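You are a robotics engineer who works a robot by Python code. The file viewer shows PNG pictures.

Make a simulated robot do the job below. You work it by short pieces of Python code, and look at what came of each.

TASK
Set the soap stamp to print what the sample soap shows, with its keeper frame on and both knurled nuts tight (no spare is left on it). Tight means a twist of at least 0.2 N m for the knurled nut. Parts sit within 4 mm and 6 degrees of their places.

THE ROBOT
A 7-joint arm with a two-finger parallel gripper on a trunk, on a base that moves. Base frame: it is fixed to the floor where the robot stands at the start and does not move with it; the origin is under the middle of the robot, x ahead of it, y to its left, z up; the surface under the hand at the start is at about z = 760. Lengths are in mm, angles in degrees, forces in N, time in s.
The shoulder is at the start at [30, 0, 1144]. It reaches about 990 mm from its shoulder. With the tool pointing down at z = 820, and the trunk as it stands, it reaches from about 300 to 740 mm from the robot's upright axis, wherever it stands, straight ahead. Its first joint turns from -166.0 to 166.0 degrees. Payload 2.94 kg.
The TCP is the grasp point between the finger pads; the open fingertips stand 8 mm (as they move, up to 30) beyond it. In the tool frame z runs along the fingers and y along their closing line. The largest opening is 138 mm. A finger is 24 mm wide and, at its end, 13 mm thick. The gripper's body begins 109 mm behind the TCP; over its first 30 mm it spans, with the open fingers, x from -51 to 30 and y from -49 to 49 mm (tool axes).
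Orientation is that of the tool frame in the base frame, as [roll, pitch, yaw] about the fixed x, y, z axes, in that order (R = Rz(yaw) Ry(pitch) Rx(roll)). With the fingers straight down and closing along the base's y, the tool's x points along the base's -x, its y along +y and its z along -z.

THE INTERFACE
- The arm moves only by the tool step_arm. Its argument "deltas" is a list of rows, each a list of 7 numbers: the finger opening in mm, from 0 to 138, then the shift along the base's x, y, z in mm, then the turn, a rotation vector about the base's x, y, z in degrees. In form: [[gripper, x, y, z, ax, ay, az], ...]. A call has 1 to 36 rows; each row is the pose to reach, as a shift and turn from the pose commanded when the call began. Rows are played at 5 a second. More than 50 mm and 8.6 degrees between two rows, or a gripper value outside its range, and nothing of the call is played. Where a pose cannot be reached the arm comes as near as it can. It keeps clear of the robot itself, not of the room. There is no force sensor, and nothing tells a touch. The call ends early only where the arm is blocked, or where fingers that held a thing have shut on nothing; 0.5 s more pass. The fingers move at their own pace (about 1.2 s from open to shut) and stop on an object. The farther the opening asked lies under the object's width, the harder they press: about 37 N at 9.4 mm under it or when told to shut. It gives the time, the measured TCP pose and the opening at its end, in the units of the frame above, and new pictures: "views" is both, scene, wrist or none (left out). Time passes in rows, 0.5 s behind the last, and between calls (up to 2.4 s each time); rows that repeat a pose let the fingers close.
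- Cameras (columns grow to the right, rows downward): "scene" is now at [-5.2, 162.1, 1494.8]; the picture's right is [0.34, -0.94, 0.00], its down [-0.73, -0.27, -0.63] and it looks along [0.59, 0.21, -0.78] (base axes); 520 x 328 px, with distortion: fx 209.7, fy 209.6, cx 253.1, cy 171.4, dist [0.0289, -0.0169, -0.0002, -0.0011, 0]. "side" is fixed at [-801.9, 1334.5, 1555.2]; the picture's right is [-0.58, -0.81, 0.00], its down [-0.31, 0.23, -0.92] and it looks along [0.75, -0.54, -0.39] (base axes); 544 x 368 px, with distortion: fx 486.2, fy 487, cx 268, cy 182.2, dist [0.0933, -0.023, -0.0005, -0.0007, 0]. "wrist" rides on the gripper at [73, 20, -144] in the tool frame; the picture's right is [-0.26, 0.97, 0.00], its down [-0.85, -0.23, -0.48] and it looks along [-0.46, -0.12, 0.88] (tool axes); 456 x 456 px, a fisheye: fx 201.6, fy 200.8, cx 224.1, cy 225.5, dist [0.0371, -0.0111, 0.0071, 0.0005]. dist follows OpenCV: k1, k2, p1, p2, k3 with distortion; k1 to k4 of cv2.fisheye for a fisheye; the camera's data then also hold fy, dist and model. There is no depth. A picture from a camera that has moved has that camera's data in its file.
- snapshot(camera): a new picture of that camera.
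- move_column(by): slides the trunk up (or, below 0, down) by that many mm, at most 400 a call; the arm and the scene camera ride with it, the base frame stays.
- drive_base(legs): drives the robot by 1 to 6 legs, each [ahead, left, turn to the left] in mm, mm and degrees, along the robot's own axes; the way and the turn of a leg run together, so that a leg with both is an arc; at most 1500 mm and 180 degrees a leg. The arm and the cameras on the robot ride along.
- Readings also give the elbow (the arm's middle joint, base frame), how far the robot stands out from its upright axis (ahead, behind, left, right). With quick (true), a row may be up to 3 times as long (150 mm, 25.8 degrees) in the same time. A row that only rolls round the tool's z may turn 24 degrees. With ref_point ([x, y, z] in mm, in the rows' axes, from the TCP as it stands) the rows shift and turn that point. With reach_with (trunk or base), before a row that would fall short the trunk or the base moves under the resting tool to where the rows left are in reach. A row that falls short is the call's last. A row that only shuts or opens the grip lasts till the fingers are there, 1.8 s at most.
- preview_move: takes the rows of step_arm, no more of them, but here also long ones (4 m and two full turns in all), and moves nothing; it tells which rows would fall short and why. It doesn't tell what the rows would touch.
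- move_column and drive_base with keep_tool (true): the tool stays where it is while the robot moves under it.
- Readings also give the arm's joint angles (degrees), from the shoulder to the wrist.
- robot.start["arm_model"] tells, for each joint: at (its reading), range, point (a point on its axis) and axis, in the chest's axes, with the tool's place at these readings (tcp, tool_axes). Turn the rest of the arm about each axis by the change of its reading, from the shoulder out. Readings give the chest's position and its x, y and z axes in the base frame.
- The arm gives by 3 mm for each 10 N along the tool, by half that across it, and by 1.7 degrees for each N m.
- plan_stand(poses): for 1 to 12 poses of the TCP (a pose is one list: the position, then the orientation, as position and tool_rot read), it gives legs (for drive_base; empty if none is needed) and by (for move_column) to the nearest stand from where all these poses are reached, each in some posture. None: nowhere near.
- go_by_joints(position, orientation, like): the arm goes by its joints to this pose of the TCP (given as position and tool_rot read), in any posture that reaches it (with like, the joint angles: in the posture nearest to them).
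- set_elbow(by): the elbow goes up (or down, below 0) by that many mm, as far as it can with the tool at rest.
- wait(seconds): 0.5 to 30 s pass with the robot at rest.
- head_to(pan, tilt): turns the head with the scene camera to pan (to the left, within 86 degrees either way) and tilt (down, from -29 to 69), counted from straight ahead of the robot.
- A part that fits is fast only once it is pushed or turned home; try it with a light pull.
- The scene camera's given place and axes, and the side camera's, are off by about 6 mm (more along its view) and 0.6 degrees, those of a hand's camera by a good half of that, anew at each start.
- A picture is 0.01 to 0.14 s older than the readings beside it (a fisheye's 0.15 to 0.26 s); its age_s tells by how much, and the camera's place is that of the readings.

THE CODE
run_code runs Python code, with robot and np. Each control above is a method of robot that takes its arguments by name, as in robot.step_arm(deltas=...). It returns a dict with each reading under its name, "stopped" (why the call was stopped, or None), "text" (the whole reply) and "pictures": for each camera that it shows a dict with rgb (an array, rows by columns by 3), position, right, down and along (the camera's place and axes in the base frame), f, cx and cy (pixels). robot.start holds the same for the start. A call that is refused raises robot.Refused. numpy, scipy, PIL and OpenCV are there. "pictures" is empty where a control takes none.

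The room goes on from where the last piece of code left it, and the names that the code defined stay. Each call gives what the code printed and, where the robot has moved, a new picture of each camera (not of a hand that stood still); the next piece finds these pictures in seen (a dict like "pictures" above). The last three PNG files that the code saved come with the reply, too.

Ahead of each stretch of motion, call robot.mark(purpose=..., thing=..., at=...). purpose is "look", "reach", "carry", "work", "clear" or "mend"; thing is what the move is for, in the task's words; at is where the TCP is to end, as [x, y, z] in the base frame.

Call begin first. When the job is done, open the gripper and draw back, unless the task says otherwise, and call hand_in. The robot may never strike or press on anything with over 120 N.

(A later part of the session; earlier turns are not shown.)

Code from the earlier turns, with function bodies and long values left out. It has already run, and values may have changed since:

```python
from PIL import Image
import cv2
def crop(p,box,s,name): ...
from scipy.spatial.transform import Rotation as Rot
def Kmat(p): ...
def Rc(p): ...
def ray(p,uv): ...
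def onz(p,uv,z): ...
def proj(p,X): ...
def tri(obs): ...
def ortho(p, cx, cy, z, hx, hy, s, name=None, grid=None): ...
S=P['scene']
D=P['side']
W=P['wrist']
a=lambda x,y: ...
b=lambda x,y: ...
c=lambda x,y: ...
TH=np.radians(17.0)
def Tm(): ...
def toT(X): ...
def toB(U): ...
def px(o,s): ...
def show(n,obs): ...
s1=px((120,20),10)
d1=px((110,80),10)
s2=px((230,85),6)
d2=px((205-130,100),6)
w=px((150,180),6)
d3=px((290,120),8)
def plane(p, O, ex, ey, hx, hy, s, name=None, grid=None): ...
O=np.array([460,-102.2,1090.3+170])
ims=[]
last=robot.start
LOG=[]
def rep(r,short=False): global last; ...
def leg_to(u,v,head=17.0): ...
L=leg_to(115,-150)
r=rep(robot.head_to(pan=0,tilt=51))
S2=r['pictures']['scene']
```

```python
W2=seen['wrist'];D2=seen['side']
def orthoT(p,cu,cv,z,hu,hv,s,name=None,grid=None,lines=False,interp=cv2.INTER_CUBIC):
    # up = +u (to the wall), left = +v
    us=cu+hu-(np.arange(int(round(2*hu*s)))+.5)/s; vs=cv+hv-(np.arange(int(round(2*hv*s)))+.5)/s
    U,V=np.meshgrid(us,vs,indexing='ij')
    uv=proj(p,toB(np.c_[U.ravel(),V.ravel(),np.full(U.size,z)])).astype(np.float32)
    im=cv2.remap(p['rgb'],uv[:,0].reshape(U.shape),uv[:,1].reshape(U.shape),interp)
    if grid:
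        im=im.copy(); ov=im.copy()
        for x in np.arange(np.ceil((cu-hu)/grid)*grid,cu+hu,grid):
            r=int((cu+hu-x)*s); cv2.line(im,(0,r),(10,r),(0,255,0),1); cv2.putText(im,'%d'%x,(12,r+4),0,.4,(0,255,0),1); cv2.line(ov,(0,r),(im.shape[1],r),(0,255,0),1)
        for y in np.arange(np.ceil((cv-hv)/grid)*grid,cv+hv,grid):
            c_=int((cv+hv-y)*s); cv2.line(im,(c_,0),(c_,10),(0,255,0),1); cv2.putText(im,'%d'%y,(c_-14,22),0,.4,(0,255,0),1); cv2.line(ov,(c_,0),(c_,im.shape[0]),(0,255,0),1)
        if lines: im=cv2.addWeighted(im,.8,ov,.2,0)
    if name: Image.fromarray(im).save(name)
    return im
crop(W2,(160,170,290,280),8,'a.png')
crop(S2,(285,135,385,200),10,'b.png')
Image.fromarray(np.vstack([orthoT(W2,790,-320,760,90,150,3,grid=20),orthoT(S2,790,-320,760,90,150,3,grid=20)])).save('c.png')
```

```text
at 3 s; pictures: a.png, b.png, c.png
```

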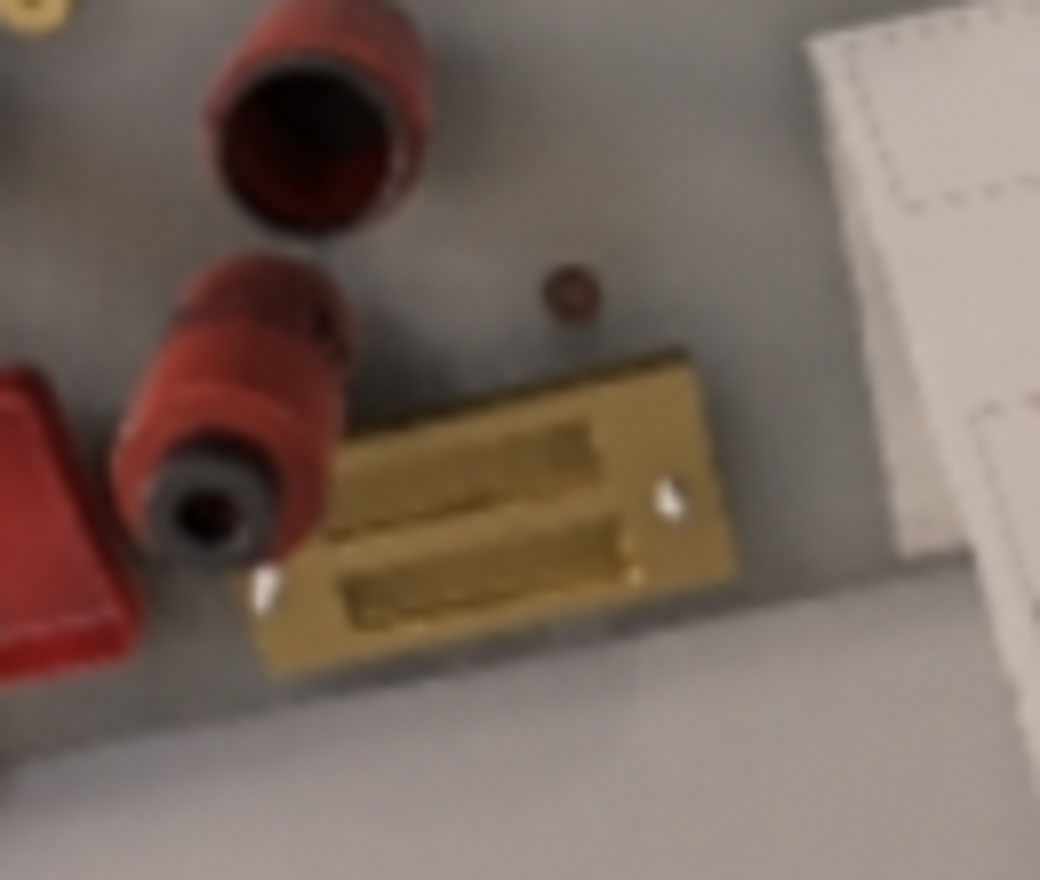

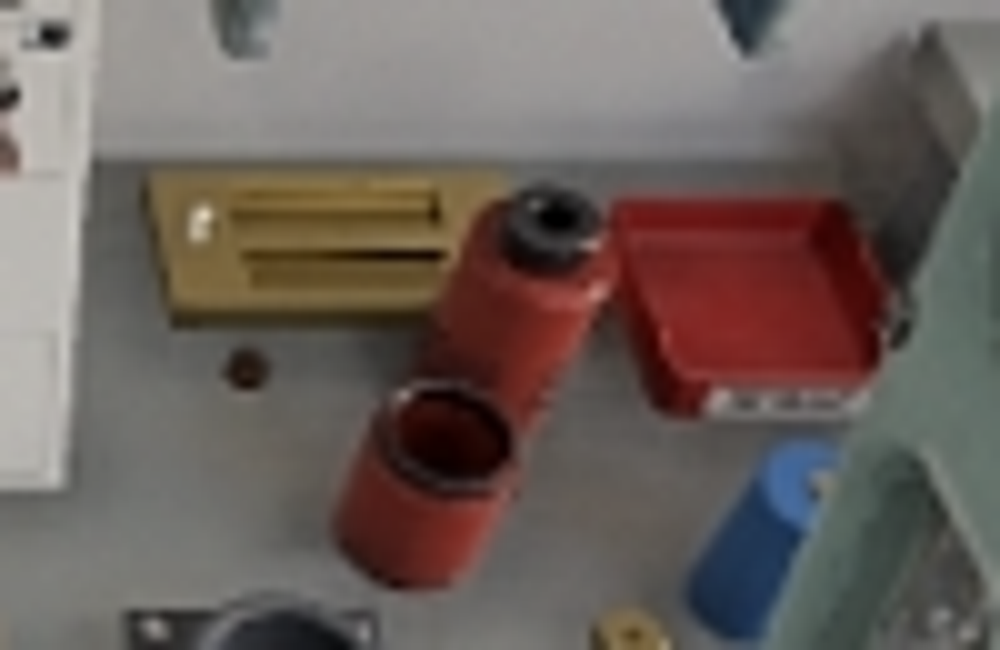

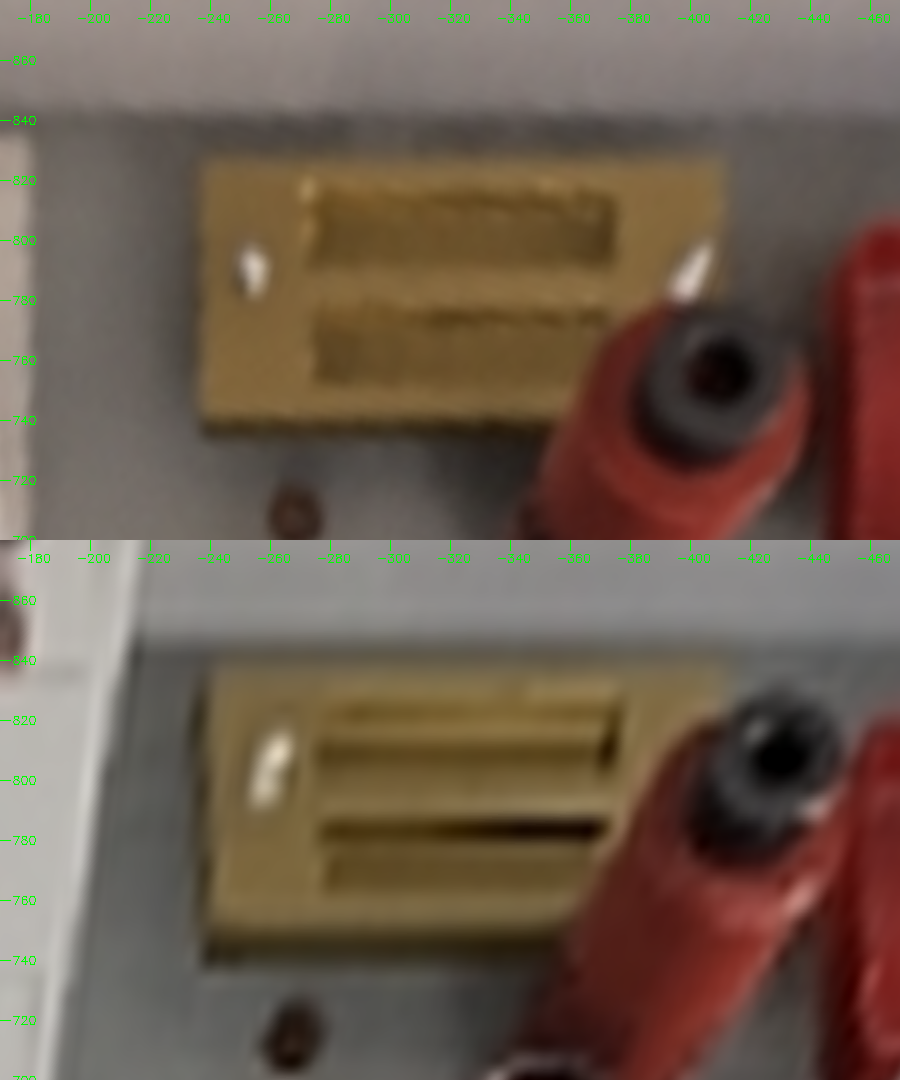

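```python
from scipy.spatial.transform import Slerp
def Rtool(psi,lean=(0,0)):
    # tool x points along bench azimuth psi (0=+u, 90=+v); lean: rotation about bench u, v (deg)
    a_=np.radians(psi); x=np.array([np.cos(a_),np.sin(a_),0]); z=np.array([0,0,-1.]); y=np.cross(z,x)
    M=Rot.from_rotvec(np.radians([lean[0],lean[1],0])).as_matrix()@np.c_[x,y,z]
    return Rot.from_matrix(Tm().T@M)
def Rread(r): return Rot.from_euler('xyz',r['tool_rot'],degrees=True)
cmd={}
def sync(r=None,g=None):
    r=r or last
    cmd['p']=np.array(r['position'],float); cmd['R']=Rread(r)
    if g is not None: cmd['g']=g
sync(g=138)
def plan(wps,step=42,ang=8.0,smooth=25,ease=True):
    # wps: list of (uvz, R or None, grip or None); flowing path with rounded corners
    ps=[cmd['p']];Rs=[cmd['R']];gs=[cmd['g']]
    for p,R,g in wps:
        ps.append(toB(p) if p is not None else ps[-1]);Rs.append(R if R is not None else Rs[-1]);gs.append(g if g is not None else gs[-1])
    ps=np.array(ps)
    cost=[max(np.linalg.norm(ps[i+1]-ps[i])/step,np.degrees((Rs[i+1]*Rs[i].inv()).magnitude())/ang,1e-3) for i in range(len(ps)-1)]
    s=np.r_[0,np.cumsum(cost)];T=s[-1]
    n=int(np.ceil(T-1e-6))
    wts=np.ones(max(n,1))
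    if ease and T>1.0:
        n=int(np.ceil(T+1.1)); wts=np.ones(n); wts[0]=.55; wts[-1]=.35
    t=np.cumsum(wts)/wts.sum()*T; t[-1]=T
    sl=Slerp(s,Rot.concatenate(Rs))
    f=lambda q:np.stack([np.interp(q,s,ps[:,k]) for k in range(3)],-1)
    rows=[]
    for q in t:
        h=min(smooth/step,q,T-q)
        p=f(np.linspace(q-h,q+h,9)).mean(0)
        i=min(np.searchsorted(s,q-1e-9),len(s)-1)
        rv=np.degrees((sl([min(q,T)])[0]*cmd['R'].inv()).as_rotvec())
        rows.append([float(gs[max(i,1)])]+[float(x) for x in p-cmd['p']]+[float(x) for x in rv])
    return rows,ps[-1],Rs[-1],gs[-1]
def go(wps,views=None,extra=0,short=True,**k):
    rows,p,R,g=plan(wps,**k)
    rows+= [rows[-1]]*extra
    kw={'views':views} if views else {}
    r=robot.step_arm(deltas=rows,**kw)
    cmd.update(p=p,R=R,g=g); rep(r,short)
    if r['stopped']: print(r['text'])
    return r
PICS={}
def snap(name,cam='wrist'):
    r=robot.snapshot(camera=cam); p=r['pictures'][cam]
    p['tcp']=np.array(r.get('position',last['position']),float); p['rot']=list(r.get('tool_rot',last['tool_rot'])); p['w']=r.get('width',last['width'])
    p['cmdp']=cmd['p'].copy(); p['cmdR']=cmd['R']
    PICS[name]=p; return p
wps=[([700,-300,1020],Rtool(230),30),([772,-315,900],Rtool(270),30)]
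rows,*_=plan(wps); print(len(rows)); print(robot.preview_move(deltas=rows)['text'])
robot.mark(purpose='look',thing='soap stamp',at=list(toB([772,-315,900])))
go(wps,short=False)
p=snap('st0'); print(robot.snapshot(camera='wrist')['text'])
crop(p,(0,0,456,456),2,'a.png')
orthoT(p,790,-320,762,80,120,5,'b.png',grid=20)
```

```text
13
every row is in reach
t 6.3 stopped None tcp uvz [ 771.06 -316.15  900.7 ] rot [-179.9, 0.2, -73.2] w 29.9 robot uv [ 123.39 -153.59] 17.4 chest z 1144.5
  joints [21.6, 57.3, 12.6, 62.3, -11.8, 61.4, -98.6] elbow [ 454.49 -261.19 1308.4 ]
taken
at 6 s; pictures: scene, wrist, side, a.png, b.png
```

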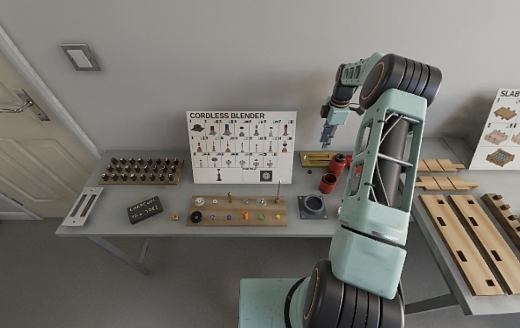

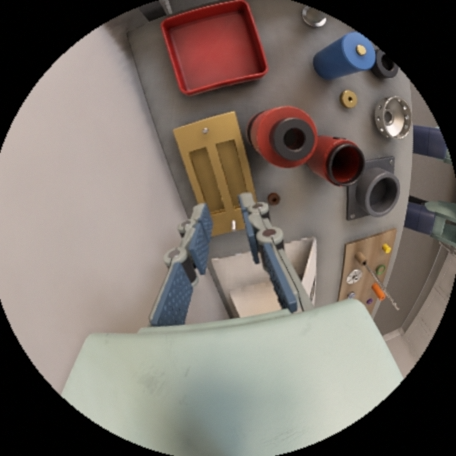

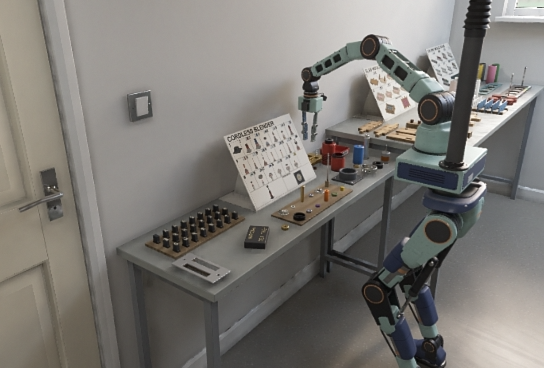

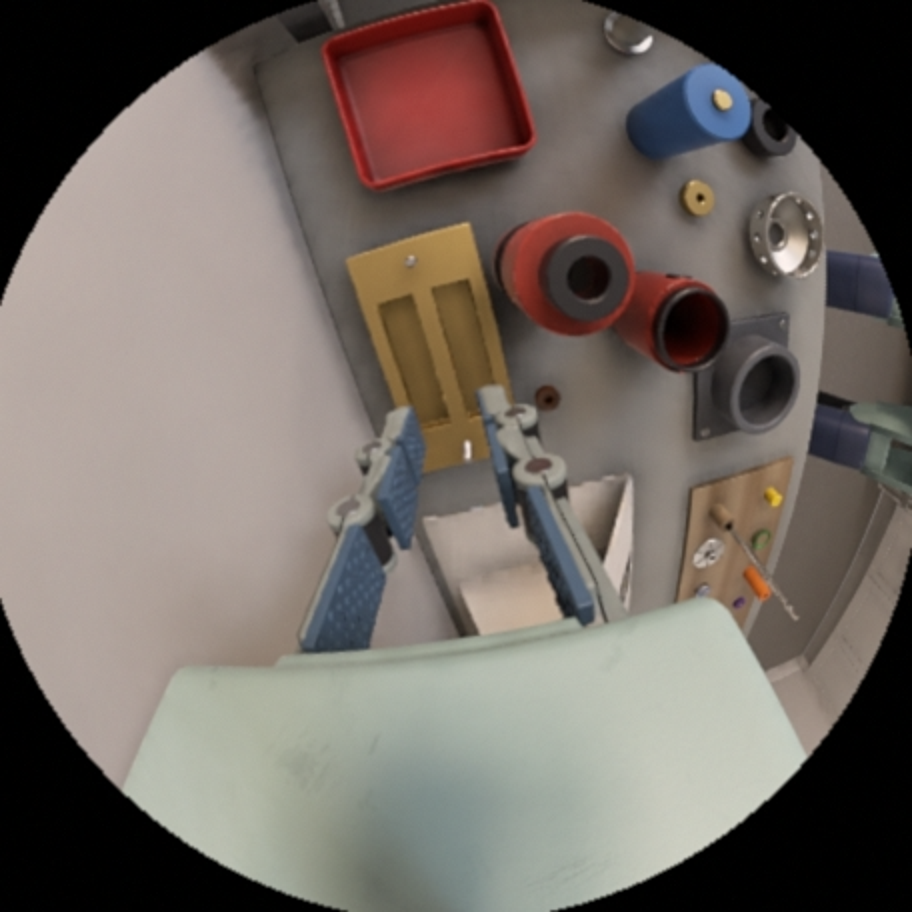

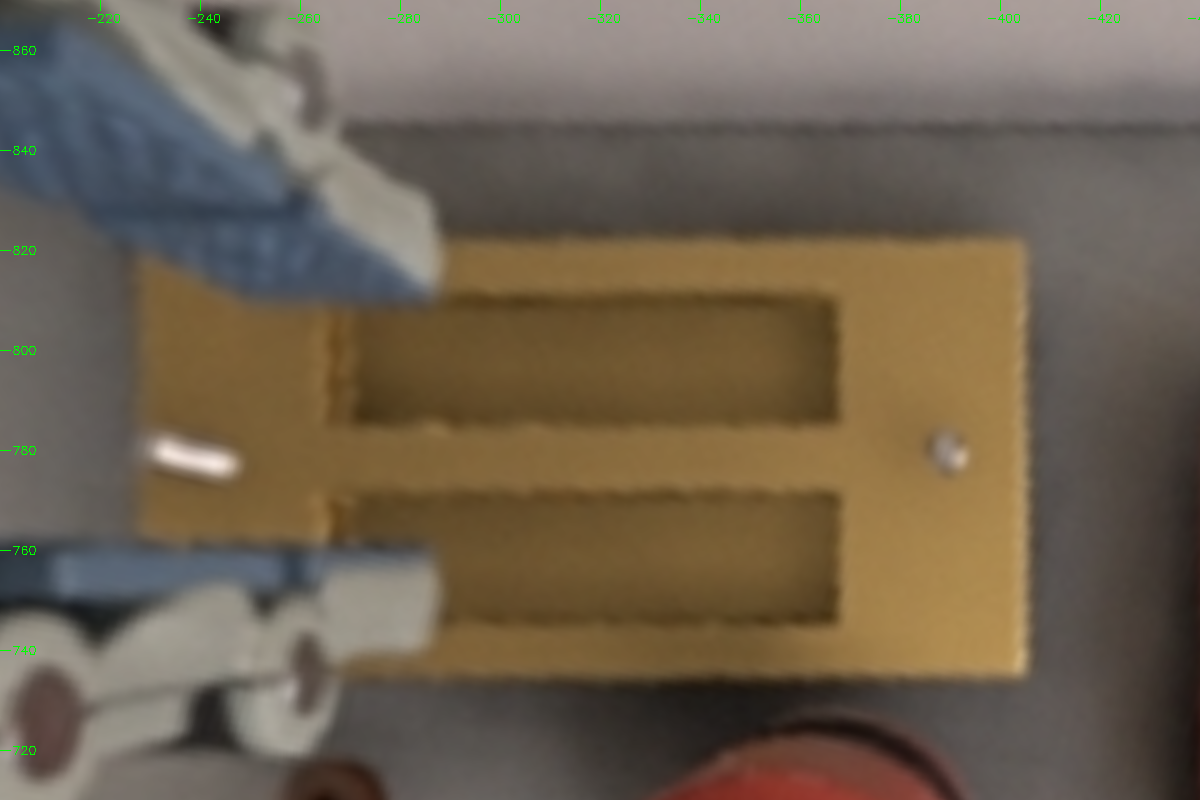

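```python
def drive(u,v,head=17.0):
    # the commanded pose rides with the base
    x0,y0,h0=last['robot x, y, heading']
    r=rep(robot.drive_base(legs=[leg_to(u,v,head)]),True)
    sync(r)
    return r
robot.mark(purpose='reach',thing='type in the rack',at=list(toB([715,520,870])))
go([([680,-200,950],Rtool(270),30)])
snap('via0')
r=drive(118,310); S3=r['pictures']['scene']
snap('via1')
go([([680,400,930],Rtool(270),30),([715,520,870],None,30)],short=False)
p=snap('rk0')
orthoT(p,715,480,790,75,170,5,'a.png',grid=20)
orthoT(p,525,400,780,80,90,5,'b.png',grid=20)
crop(p,(0,0,456,456),2,'c.png')
```

```text
t 7.8 stopped None tcp uvz [ 679.83 -202.41  950.2 ] rot [-179.7, 0.1, -73.2] w 29.9 robot uv [ 123.39 -153.59] 17.4 chest z 1144.4
t 12.4 stopped None tcp uvz [674.09 261.44 950.1 ] rot [-179.7, 0.2, -73.3] w 29.9 robot uv [112.83 310.9 ] 17.3 chest z 1143.1
t 14.4 stopped None tcp uvz [714.11 520.25 870.1 ] rot [-180.0, -0.2, -72.9] w 29.9 robot uv [112.76 311.02] 17.3 chest z 1143.1
  joints [-11.8, 54.3, 13.7, 74.5, -14.1, 52.9, -61.4] elbow [ 447.71  384.61 1326.9 ]
at 14 s; pictures: scene, wrist, side, a.png, b.png, c.png
```

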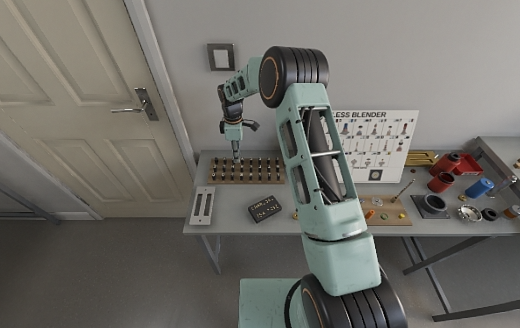

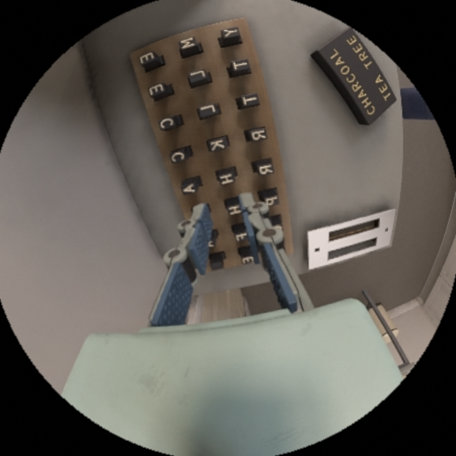

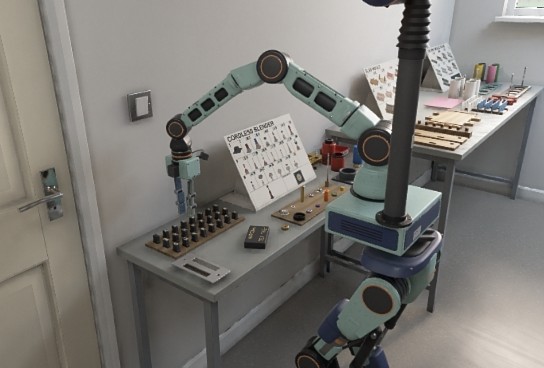

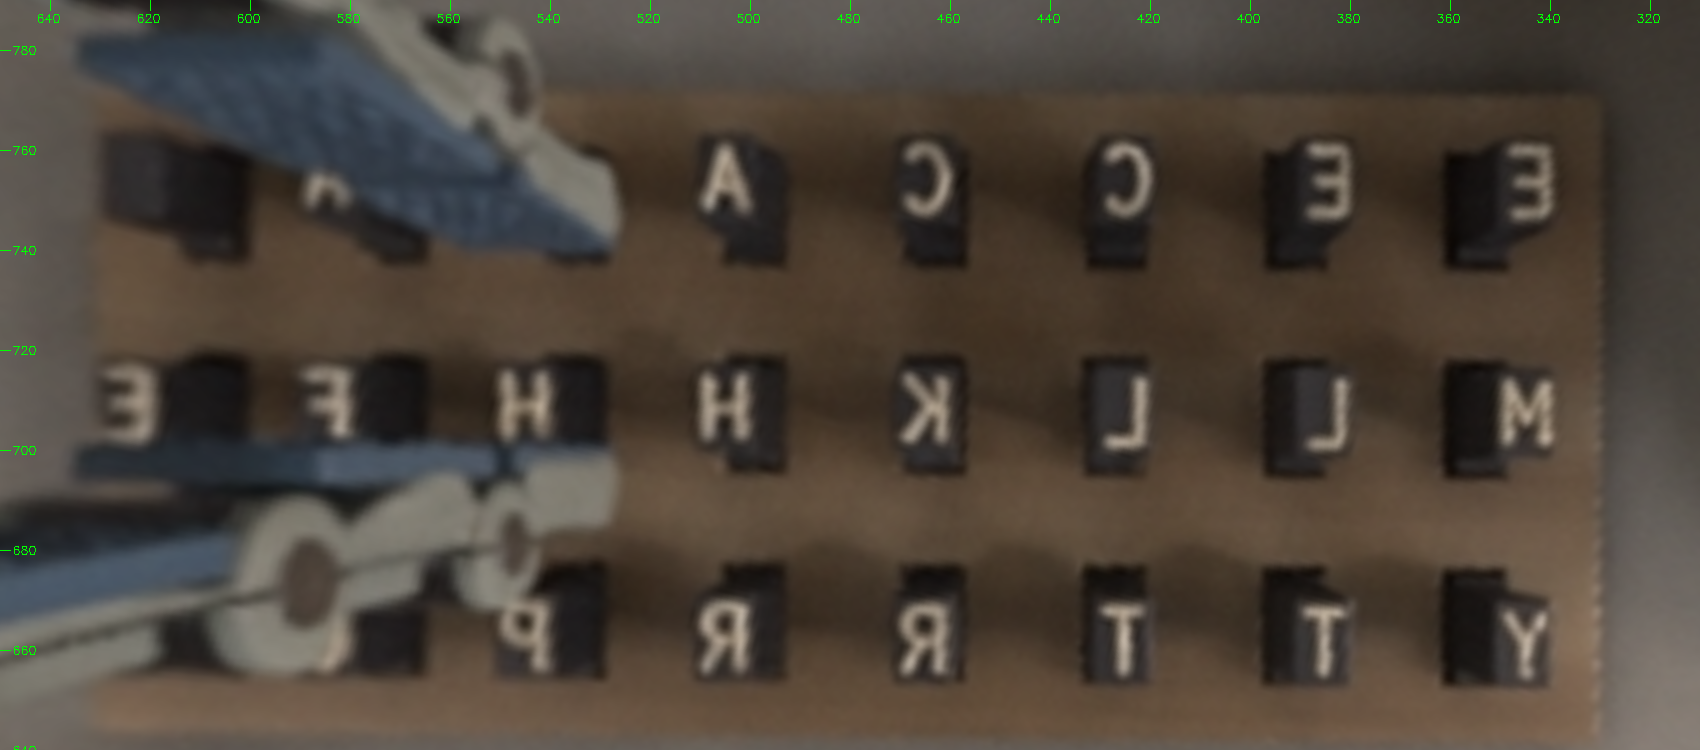

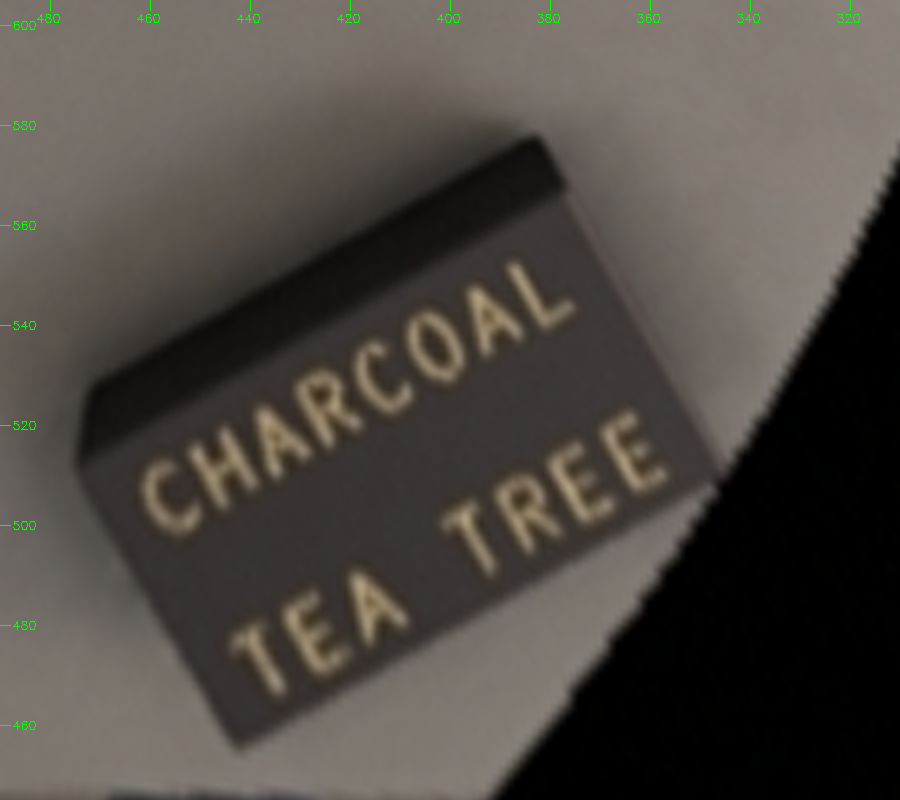

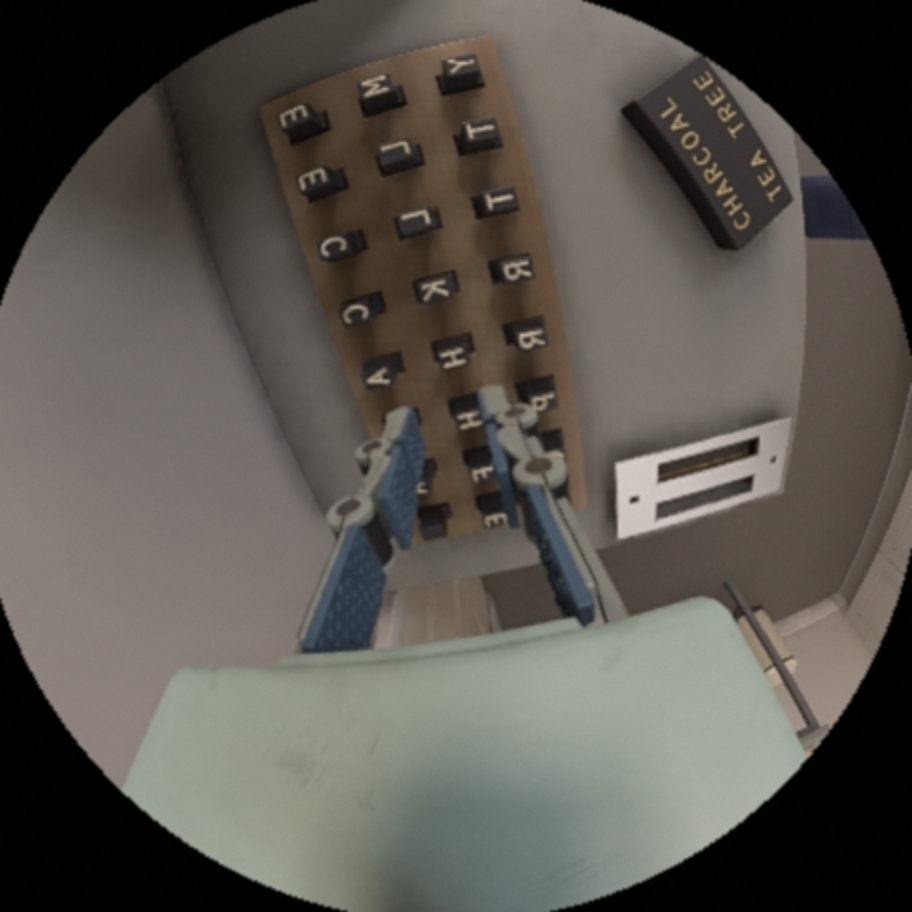

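```python
W['tcp']=np.array(robot.start['position']);W['rot']=robot.start['tool_rot']
W2['tcp']=np.array(LOG[1]['position']);W2['rot']=LOG[1]['tool_rot']
PICS['W']=W;PICS['W2']=W2
for k,p in PICS.items():
    R=Rot.from_euler('xyz',p['rot'],degrees=True).as_matrix()
    print(k,R.T@(p['position']-p['tcp']),np.round((R.T@Rc(p)).T.ravel(),4).tolist())
def ov(p,box,s,pts,name=None,col=(255,0,0),lines=()):
    im=np.array(Image.fromarray(p['rgb']).crop(box).resize(((box[2]-box[0])*s,(box[3]-box[1])*s),Image.BICUBIC))
    q=(np.array(pts).reshape(-1,2)-box[:2]+.5)*s-.5
    for x,y in q: cv2.circle(im,(int(round(x)),int(round(y))),2,col,-1)
    for i,j in lines: cv2.line(im,tuple(int(round(t)) for t in q[i]),tuple(int(round(t)) for t in q[j]),col,1)
    if name: Image.fromarray(im).save(name)
    return im
def tool2base(p,X): return p['tcp']+Rot.from_euler('xyz',p['rot'],degrees=True).apply(X)
pts=proj(W2,tool2base(W2,[[x,y,8] for x in(-12,12) for y in(-69,69)]))
Image.fromarray(np.hstack([ov(W2,(110,215,180,285),10,pts),ov(W2,(285,175,355,245),10,pts)])).save('a.png')
p=PICS['via0']
pts=proj(p,tool2base(p,[[x,y,z] for x in(-12,12) for y in(-15,15) for z in (0,8,20,30)]))
ov(p,(170,175,280,285),9,pts,'b.png')
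Image.fromarray(np.hstack([PICS['via0']['rgb'],PICS['via1']['rgb']])).resize((1824,912),Image.BICUBIC).save('c.png')
```

```text
st0 [  73.67   18.38 -144.89] [-0.2593, 0.9658, 0.0005, -0.8497, -0.2278, -0.4757, -0.4593, -0.124, 0.8796]
via0 [  72.24   19.66 -146.13] [-0.2611, 0.9653, -0.0002, -0.8497, -0.23, -0.4744, -0.458, -0.1238, 0.8803]
via1 [  72.12   18.83 -145.95] [-0.2632, 0.9647, -0.0021, -0.8495, -0.2327, -0.4734, -0.4573, -0.1228, 0.8808]
rk0 [  73.22   19.02 -143.95] [-0.2633, 0.9646, 0.0001, -0.8495, -0.2319, -0.474, -0.4571, -0.1248, 0.8806]
W [  72.22   18.68 -144.24] [-0.2626, 0.9649, 0.0011, -0.8477, -0.23, -0.4781, -0.4611, -0.1266, 0.8783]
W2 [  72.6    18.36 -144.57] [-0.2604, 0.9654, 0.0002, -0.8492, -0.229, -0.476, -0.4595, -0.1241, 0.8795]
at 14 s; pictures: a.png, b.png, c.png
```

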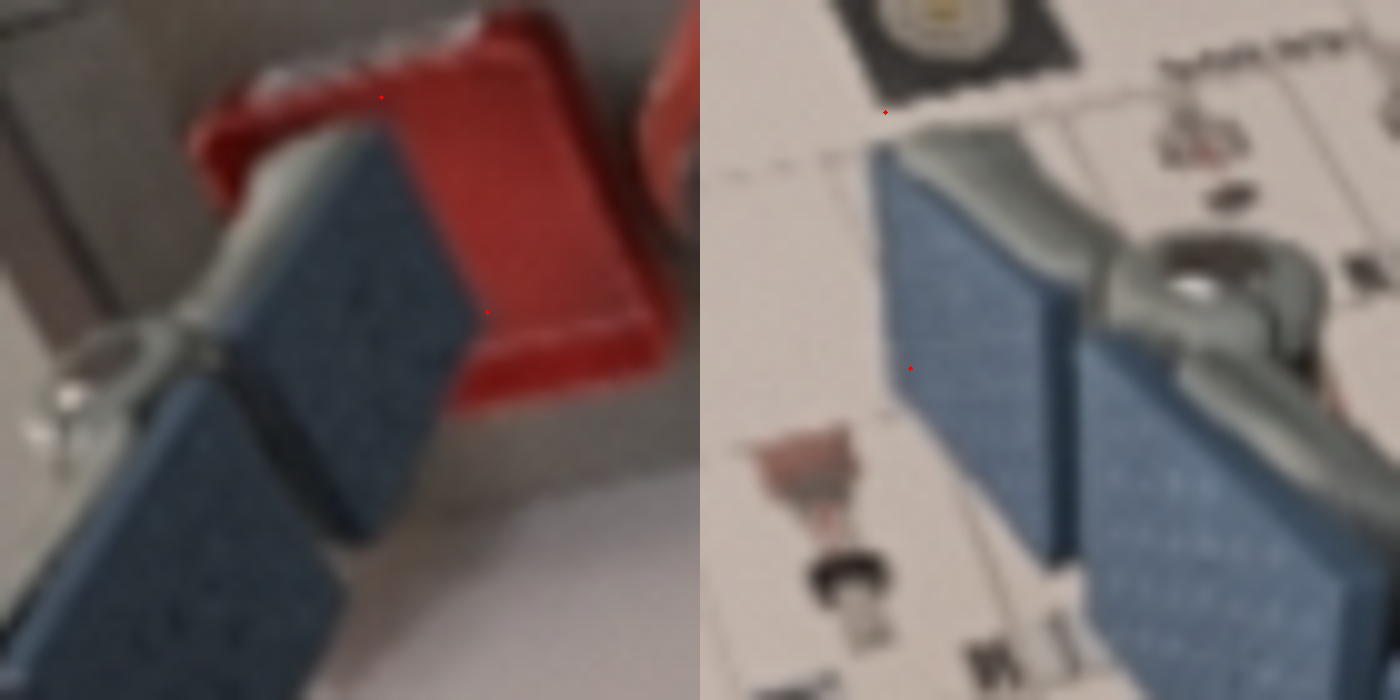

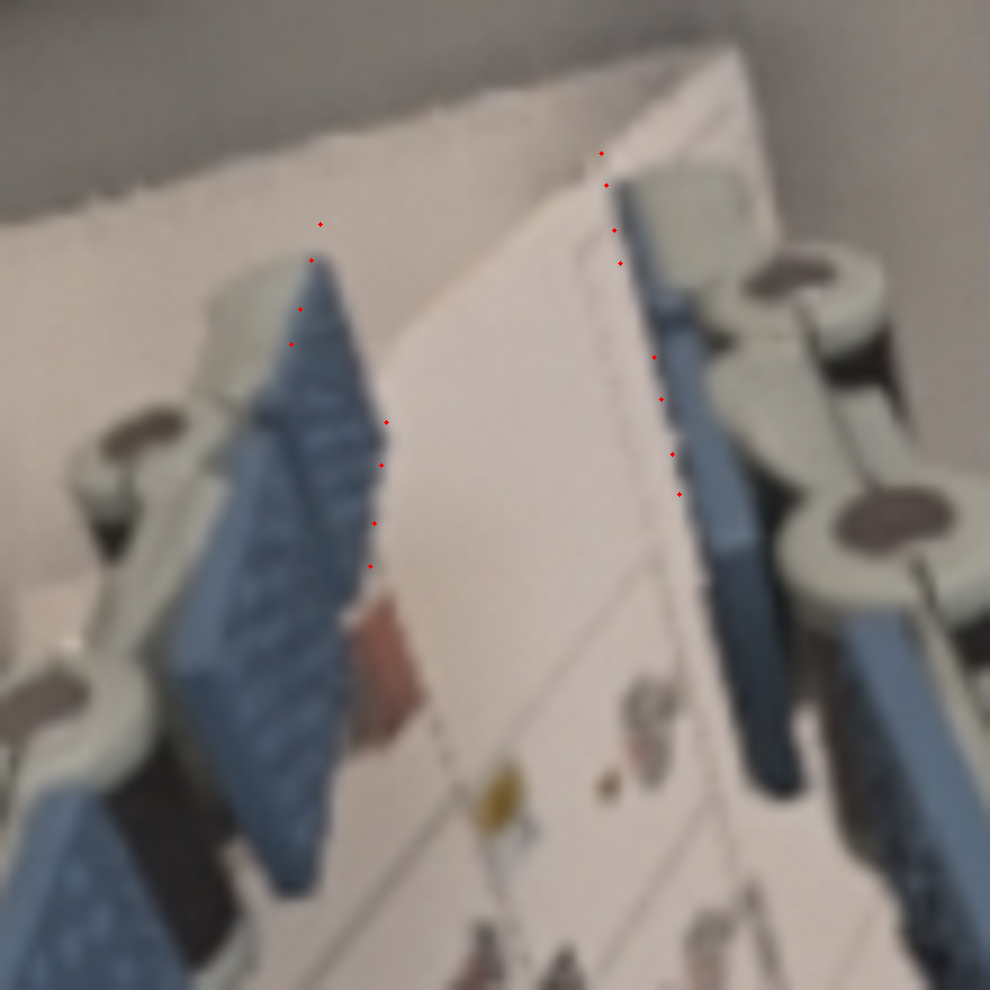

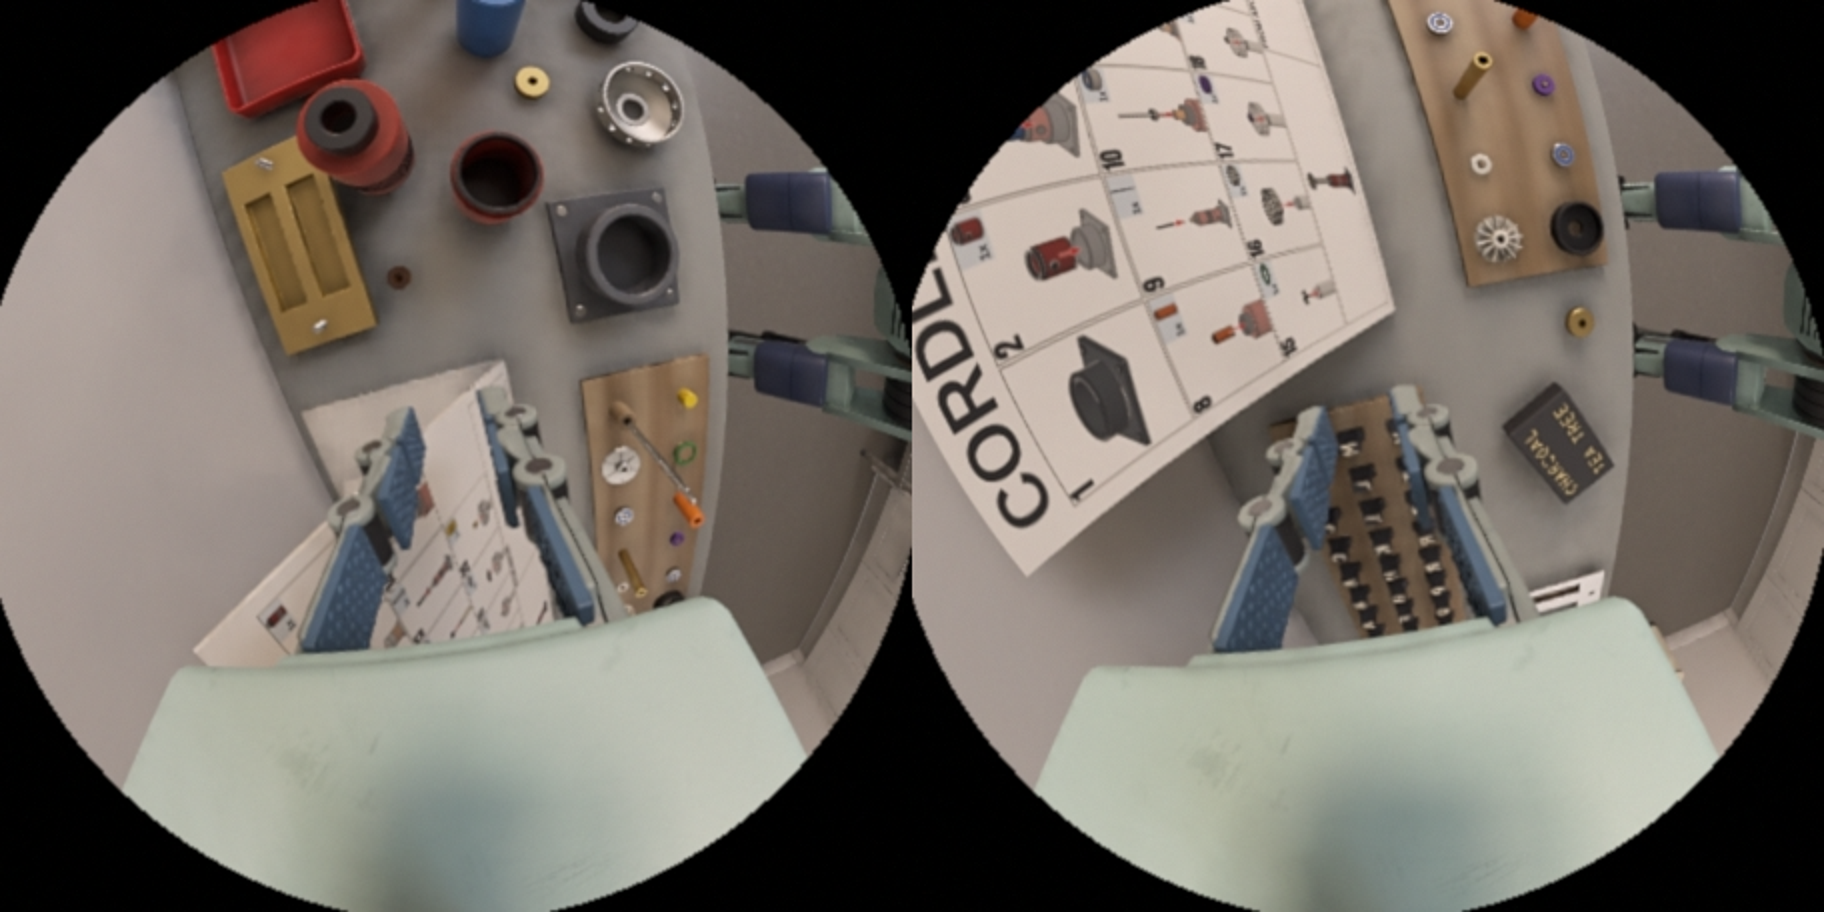

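```python
al=np.array([-0.4597,-0.1243,0.8793]);al/=np.linalg.norm(al)
ri=np.array([al[1],-al[0],0]);ri/=np.linalg.norm(ri);dn=np.cross(al,ri)
RM0=np.c_[ri,dn,al];TM0=np.array([72.6,19.6,-144.4]);print(RM0.T)
def toolpose(p):
    R=Rot.from_matrix(Rc(p.get('raw',p))@RM0.T); return np.array(p.get('raw',p)['position'])-R.apply(TM0),R
for k,p in PICS.items():
    t,R=toolpose(p)
    print(k,toT(t),R.as_euler('xyz',degrees=True),'| read',toT(p['tcp']),p['rot'],'| cmd',toT(p['cmdp']) if 'cmdp' in p else None, p['cmdR'].as_euler('xyz',degrees=True) if 'cmdR' in p else None)
a1=robot.snapshot(camera='wrist');a2=robot.snapshot(camera='wrist')
print(a1.keys());print(a1['pictures']['wrist']['position'],a2['pictures']['wrist']['position'],seen['wrist']['position'],PICS['rk0']['position'])
d=a1['pictures']['wrist']['rgb'].astype(float)-a2['pictures']['wrist']['rgb'];print(d[100:300,100:300].std())
d=a1['pictures']['wrist']['rgb'].astype(float)-PICS['rk0']['rgb'];print(d[100:300,100:300].std())
```

```text
[[-0.26  0.97  0.  ]
 [-0.85 -0.23 -0.48]
 [-0.46 -0.12  0.88]]
st0 [ 772.21 -317.3   901.14] [-179.87    0.16  -73.1 ] | read [ 771.06 -316.15  900.7 ] [-179.9, 0.2, -73.2] | cmd [ 772. -315.  900.] [180.   0. -73.]
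via0 [ 679.67 -202.33  951.78] [-179.74   -0.01  -73.21] | read [ 679.83 -202.41  950.2 ] [-179.7, 0.1, -73.2] | cmd [ 680. -200.  950.] [180.   0. -73.]
via1 [674.6  261.51 951.42] [-179.87    0.06  -73.43] | read [674.09 261.44 950.1 ] [-179.7, 0.2, -73.3] | cmd [674.09 261.44 950.1 ] [-179.7    0.2  -73.3]
rk0 [714.77 519.21 869.45] [179.96  -0.35 -73.04] | read [714.11 520.25 870.1 ] [-180.0, -0.2, -72.9] | cmd [715. 520. 870.] [180.   0. -73.]
W [ 410.22 -233.63 1090.3 ] [ 180.      0.   -179.99] | read [ 410.02 -232.23 1090.3 ] [179.9, -0.1, -179.9] | cmd None None
W2 [ 580.98 -253.92 1089.95] [ 179.91   -0.02 -162.66] | read [ 581.   -252.71 1089.8 ] [179.9, 0.0, -162.7] | cmd None None
dict_keys(['stopped', 'text', 'taken', 'pictures'])
[ 534.   631.2 1014.3] [ 534.   631.2 1014.3] [ 534.   631.2 1014.3] [ 534.   631.2 1014.3]
3.8914319691899193
4.287628075176492
at 14 s; pictures: none, as the robot has not moved
```

```python
def snap(name,cam='wrist',n=4):
    ps=[robot.snapshot(camera=cam)['pictures'][cam] for i in range(n)]
    p=ps[-1]; p['rgb']=np.round(np.mean([q['rgb'].astype(float) for q in ps],0)).astype(np.uint8)
    p['tcp']=np.array(last['position'],float); p['rot']=list(last['tool_rot']); p['w']=last['width']
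    p['cmdp']=cmd['p'].copy(); p['cmdR']=cmd['R']
    PICS[name]=p; return p
snap('rk0',n=6)
ims=[orthoT(PICS[k],640,-270,762,210,210,2,grid=50) for k in ('W','W2','st0','via0')]
Image.fromarray(np.vstack([np.hstack(ims[:2]),np.hstack(ims[2:])])).save('a.png')
ims=[orthoT(PICS[k],640,300,765,210,300,1.5,grid=50) for k in ('W','W2','via1','rk0')]
Image.fromarray(np.vstack([np.hstack(ims[:2]),np.hstack(ims[2:])])).save('b.png')
```

```text
at 14 s; pictures: a.png, b.png
```

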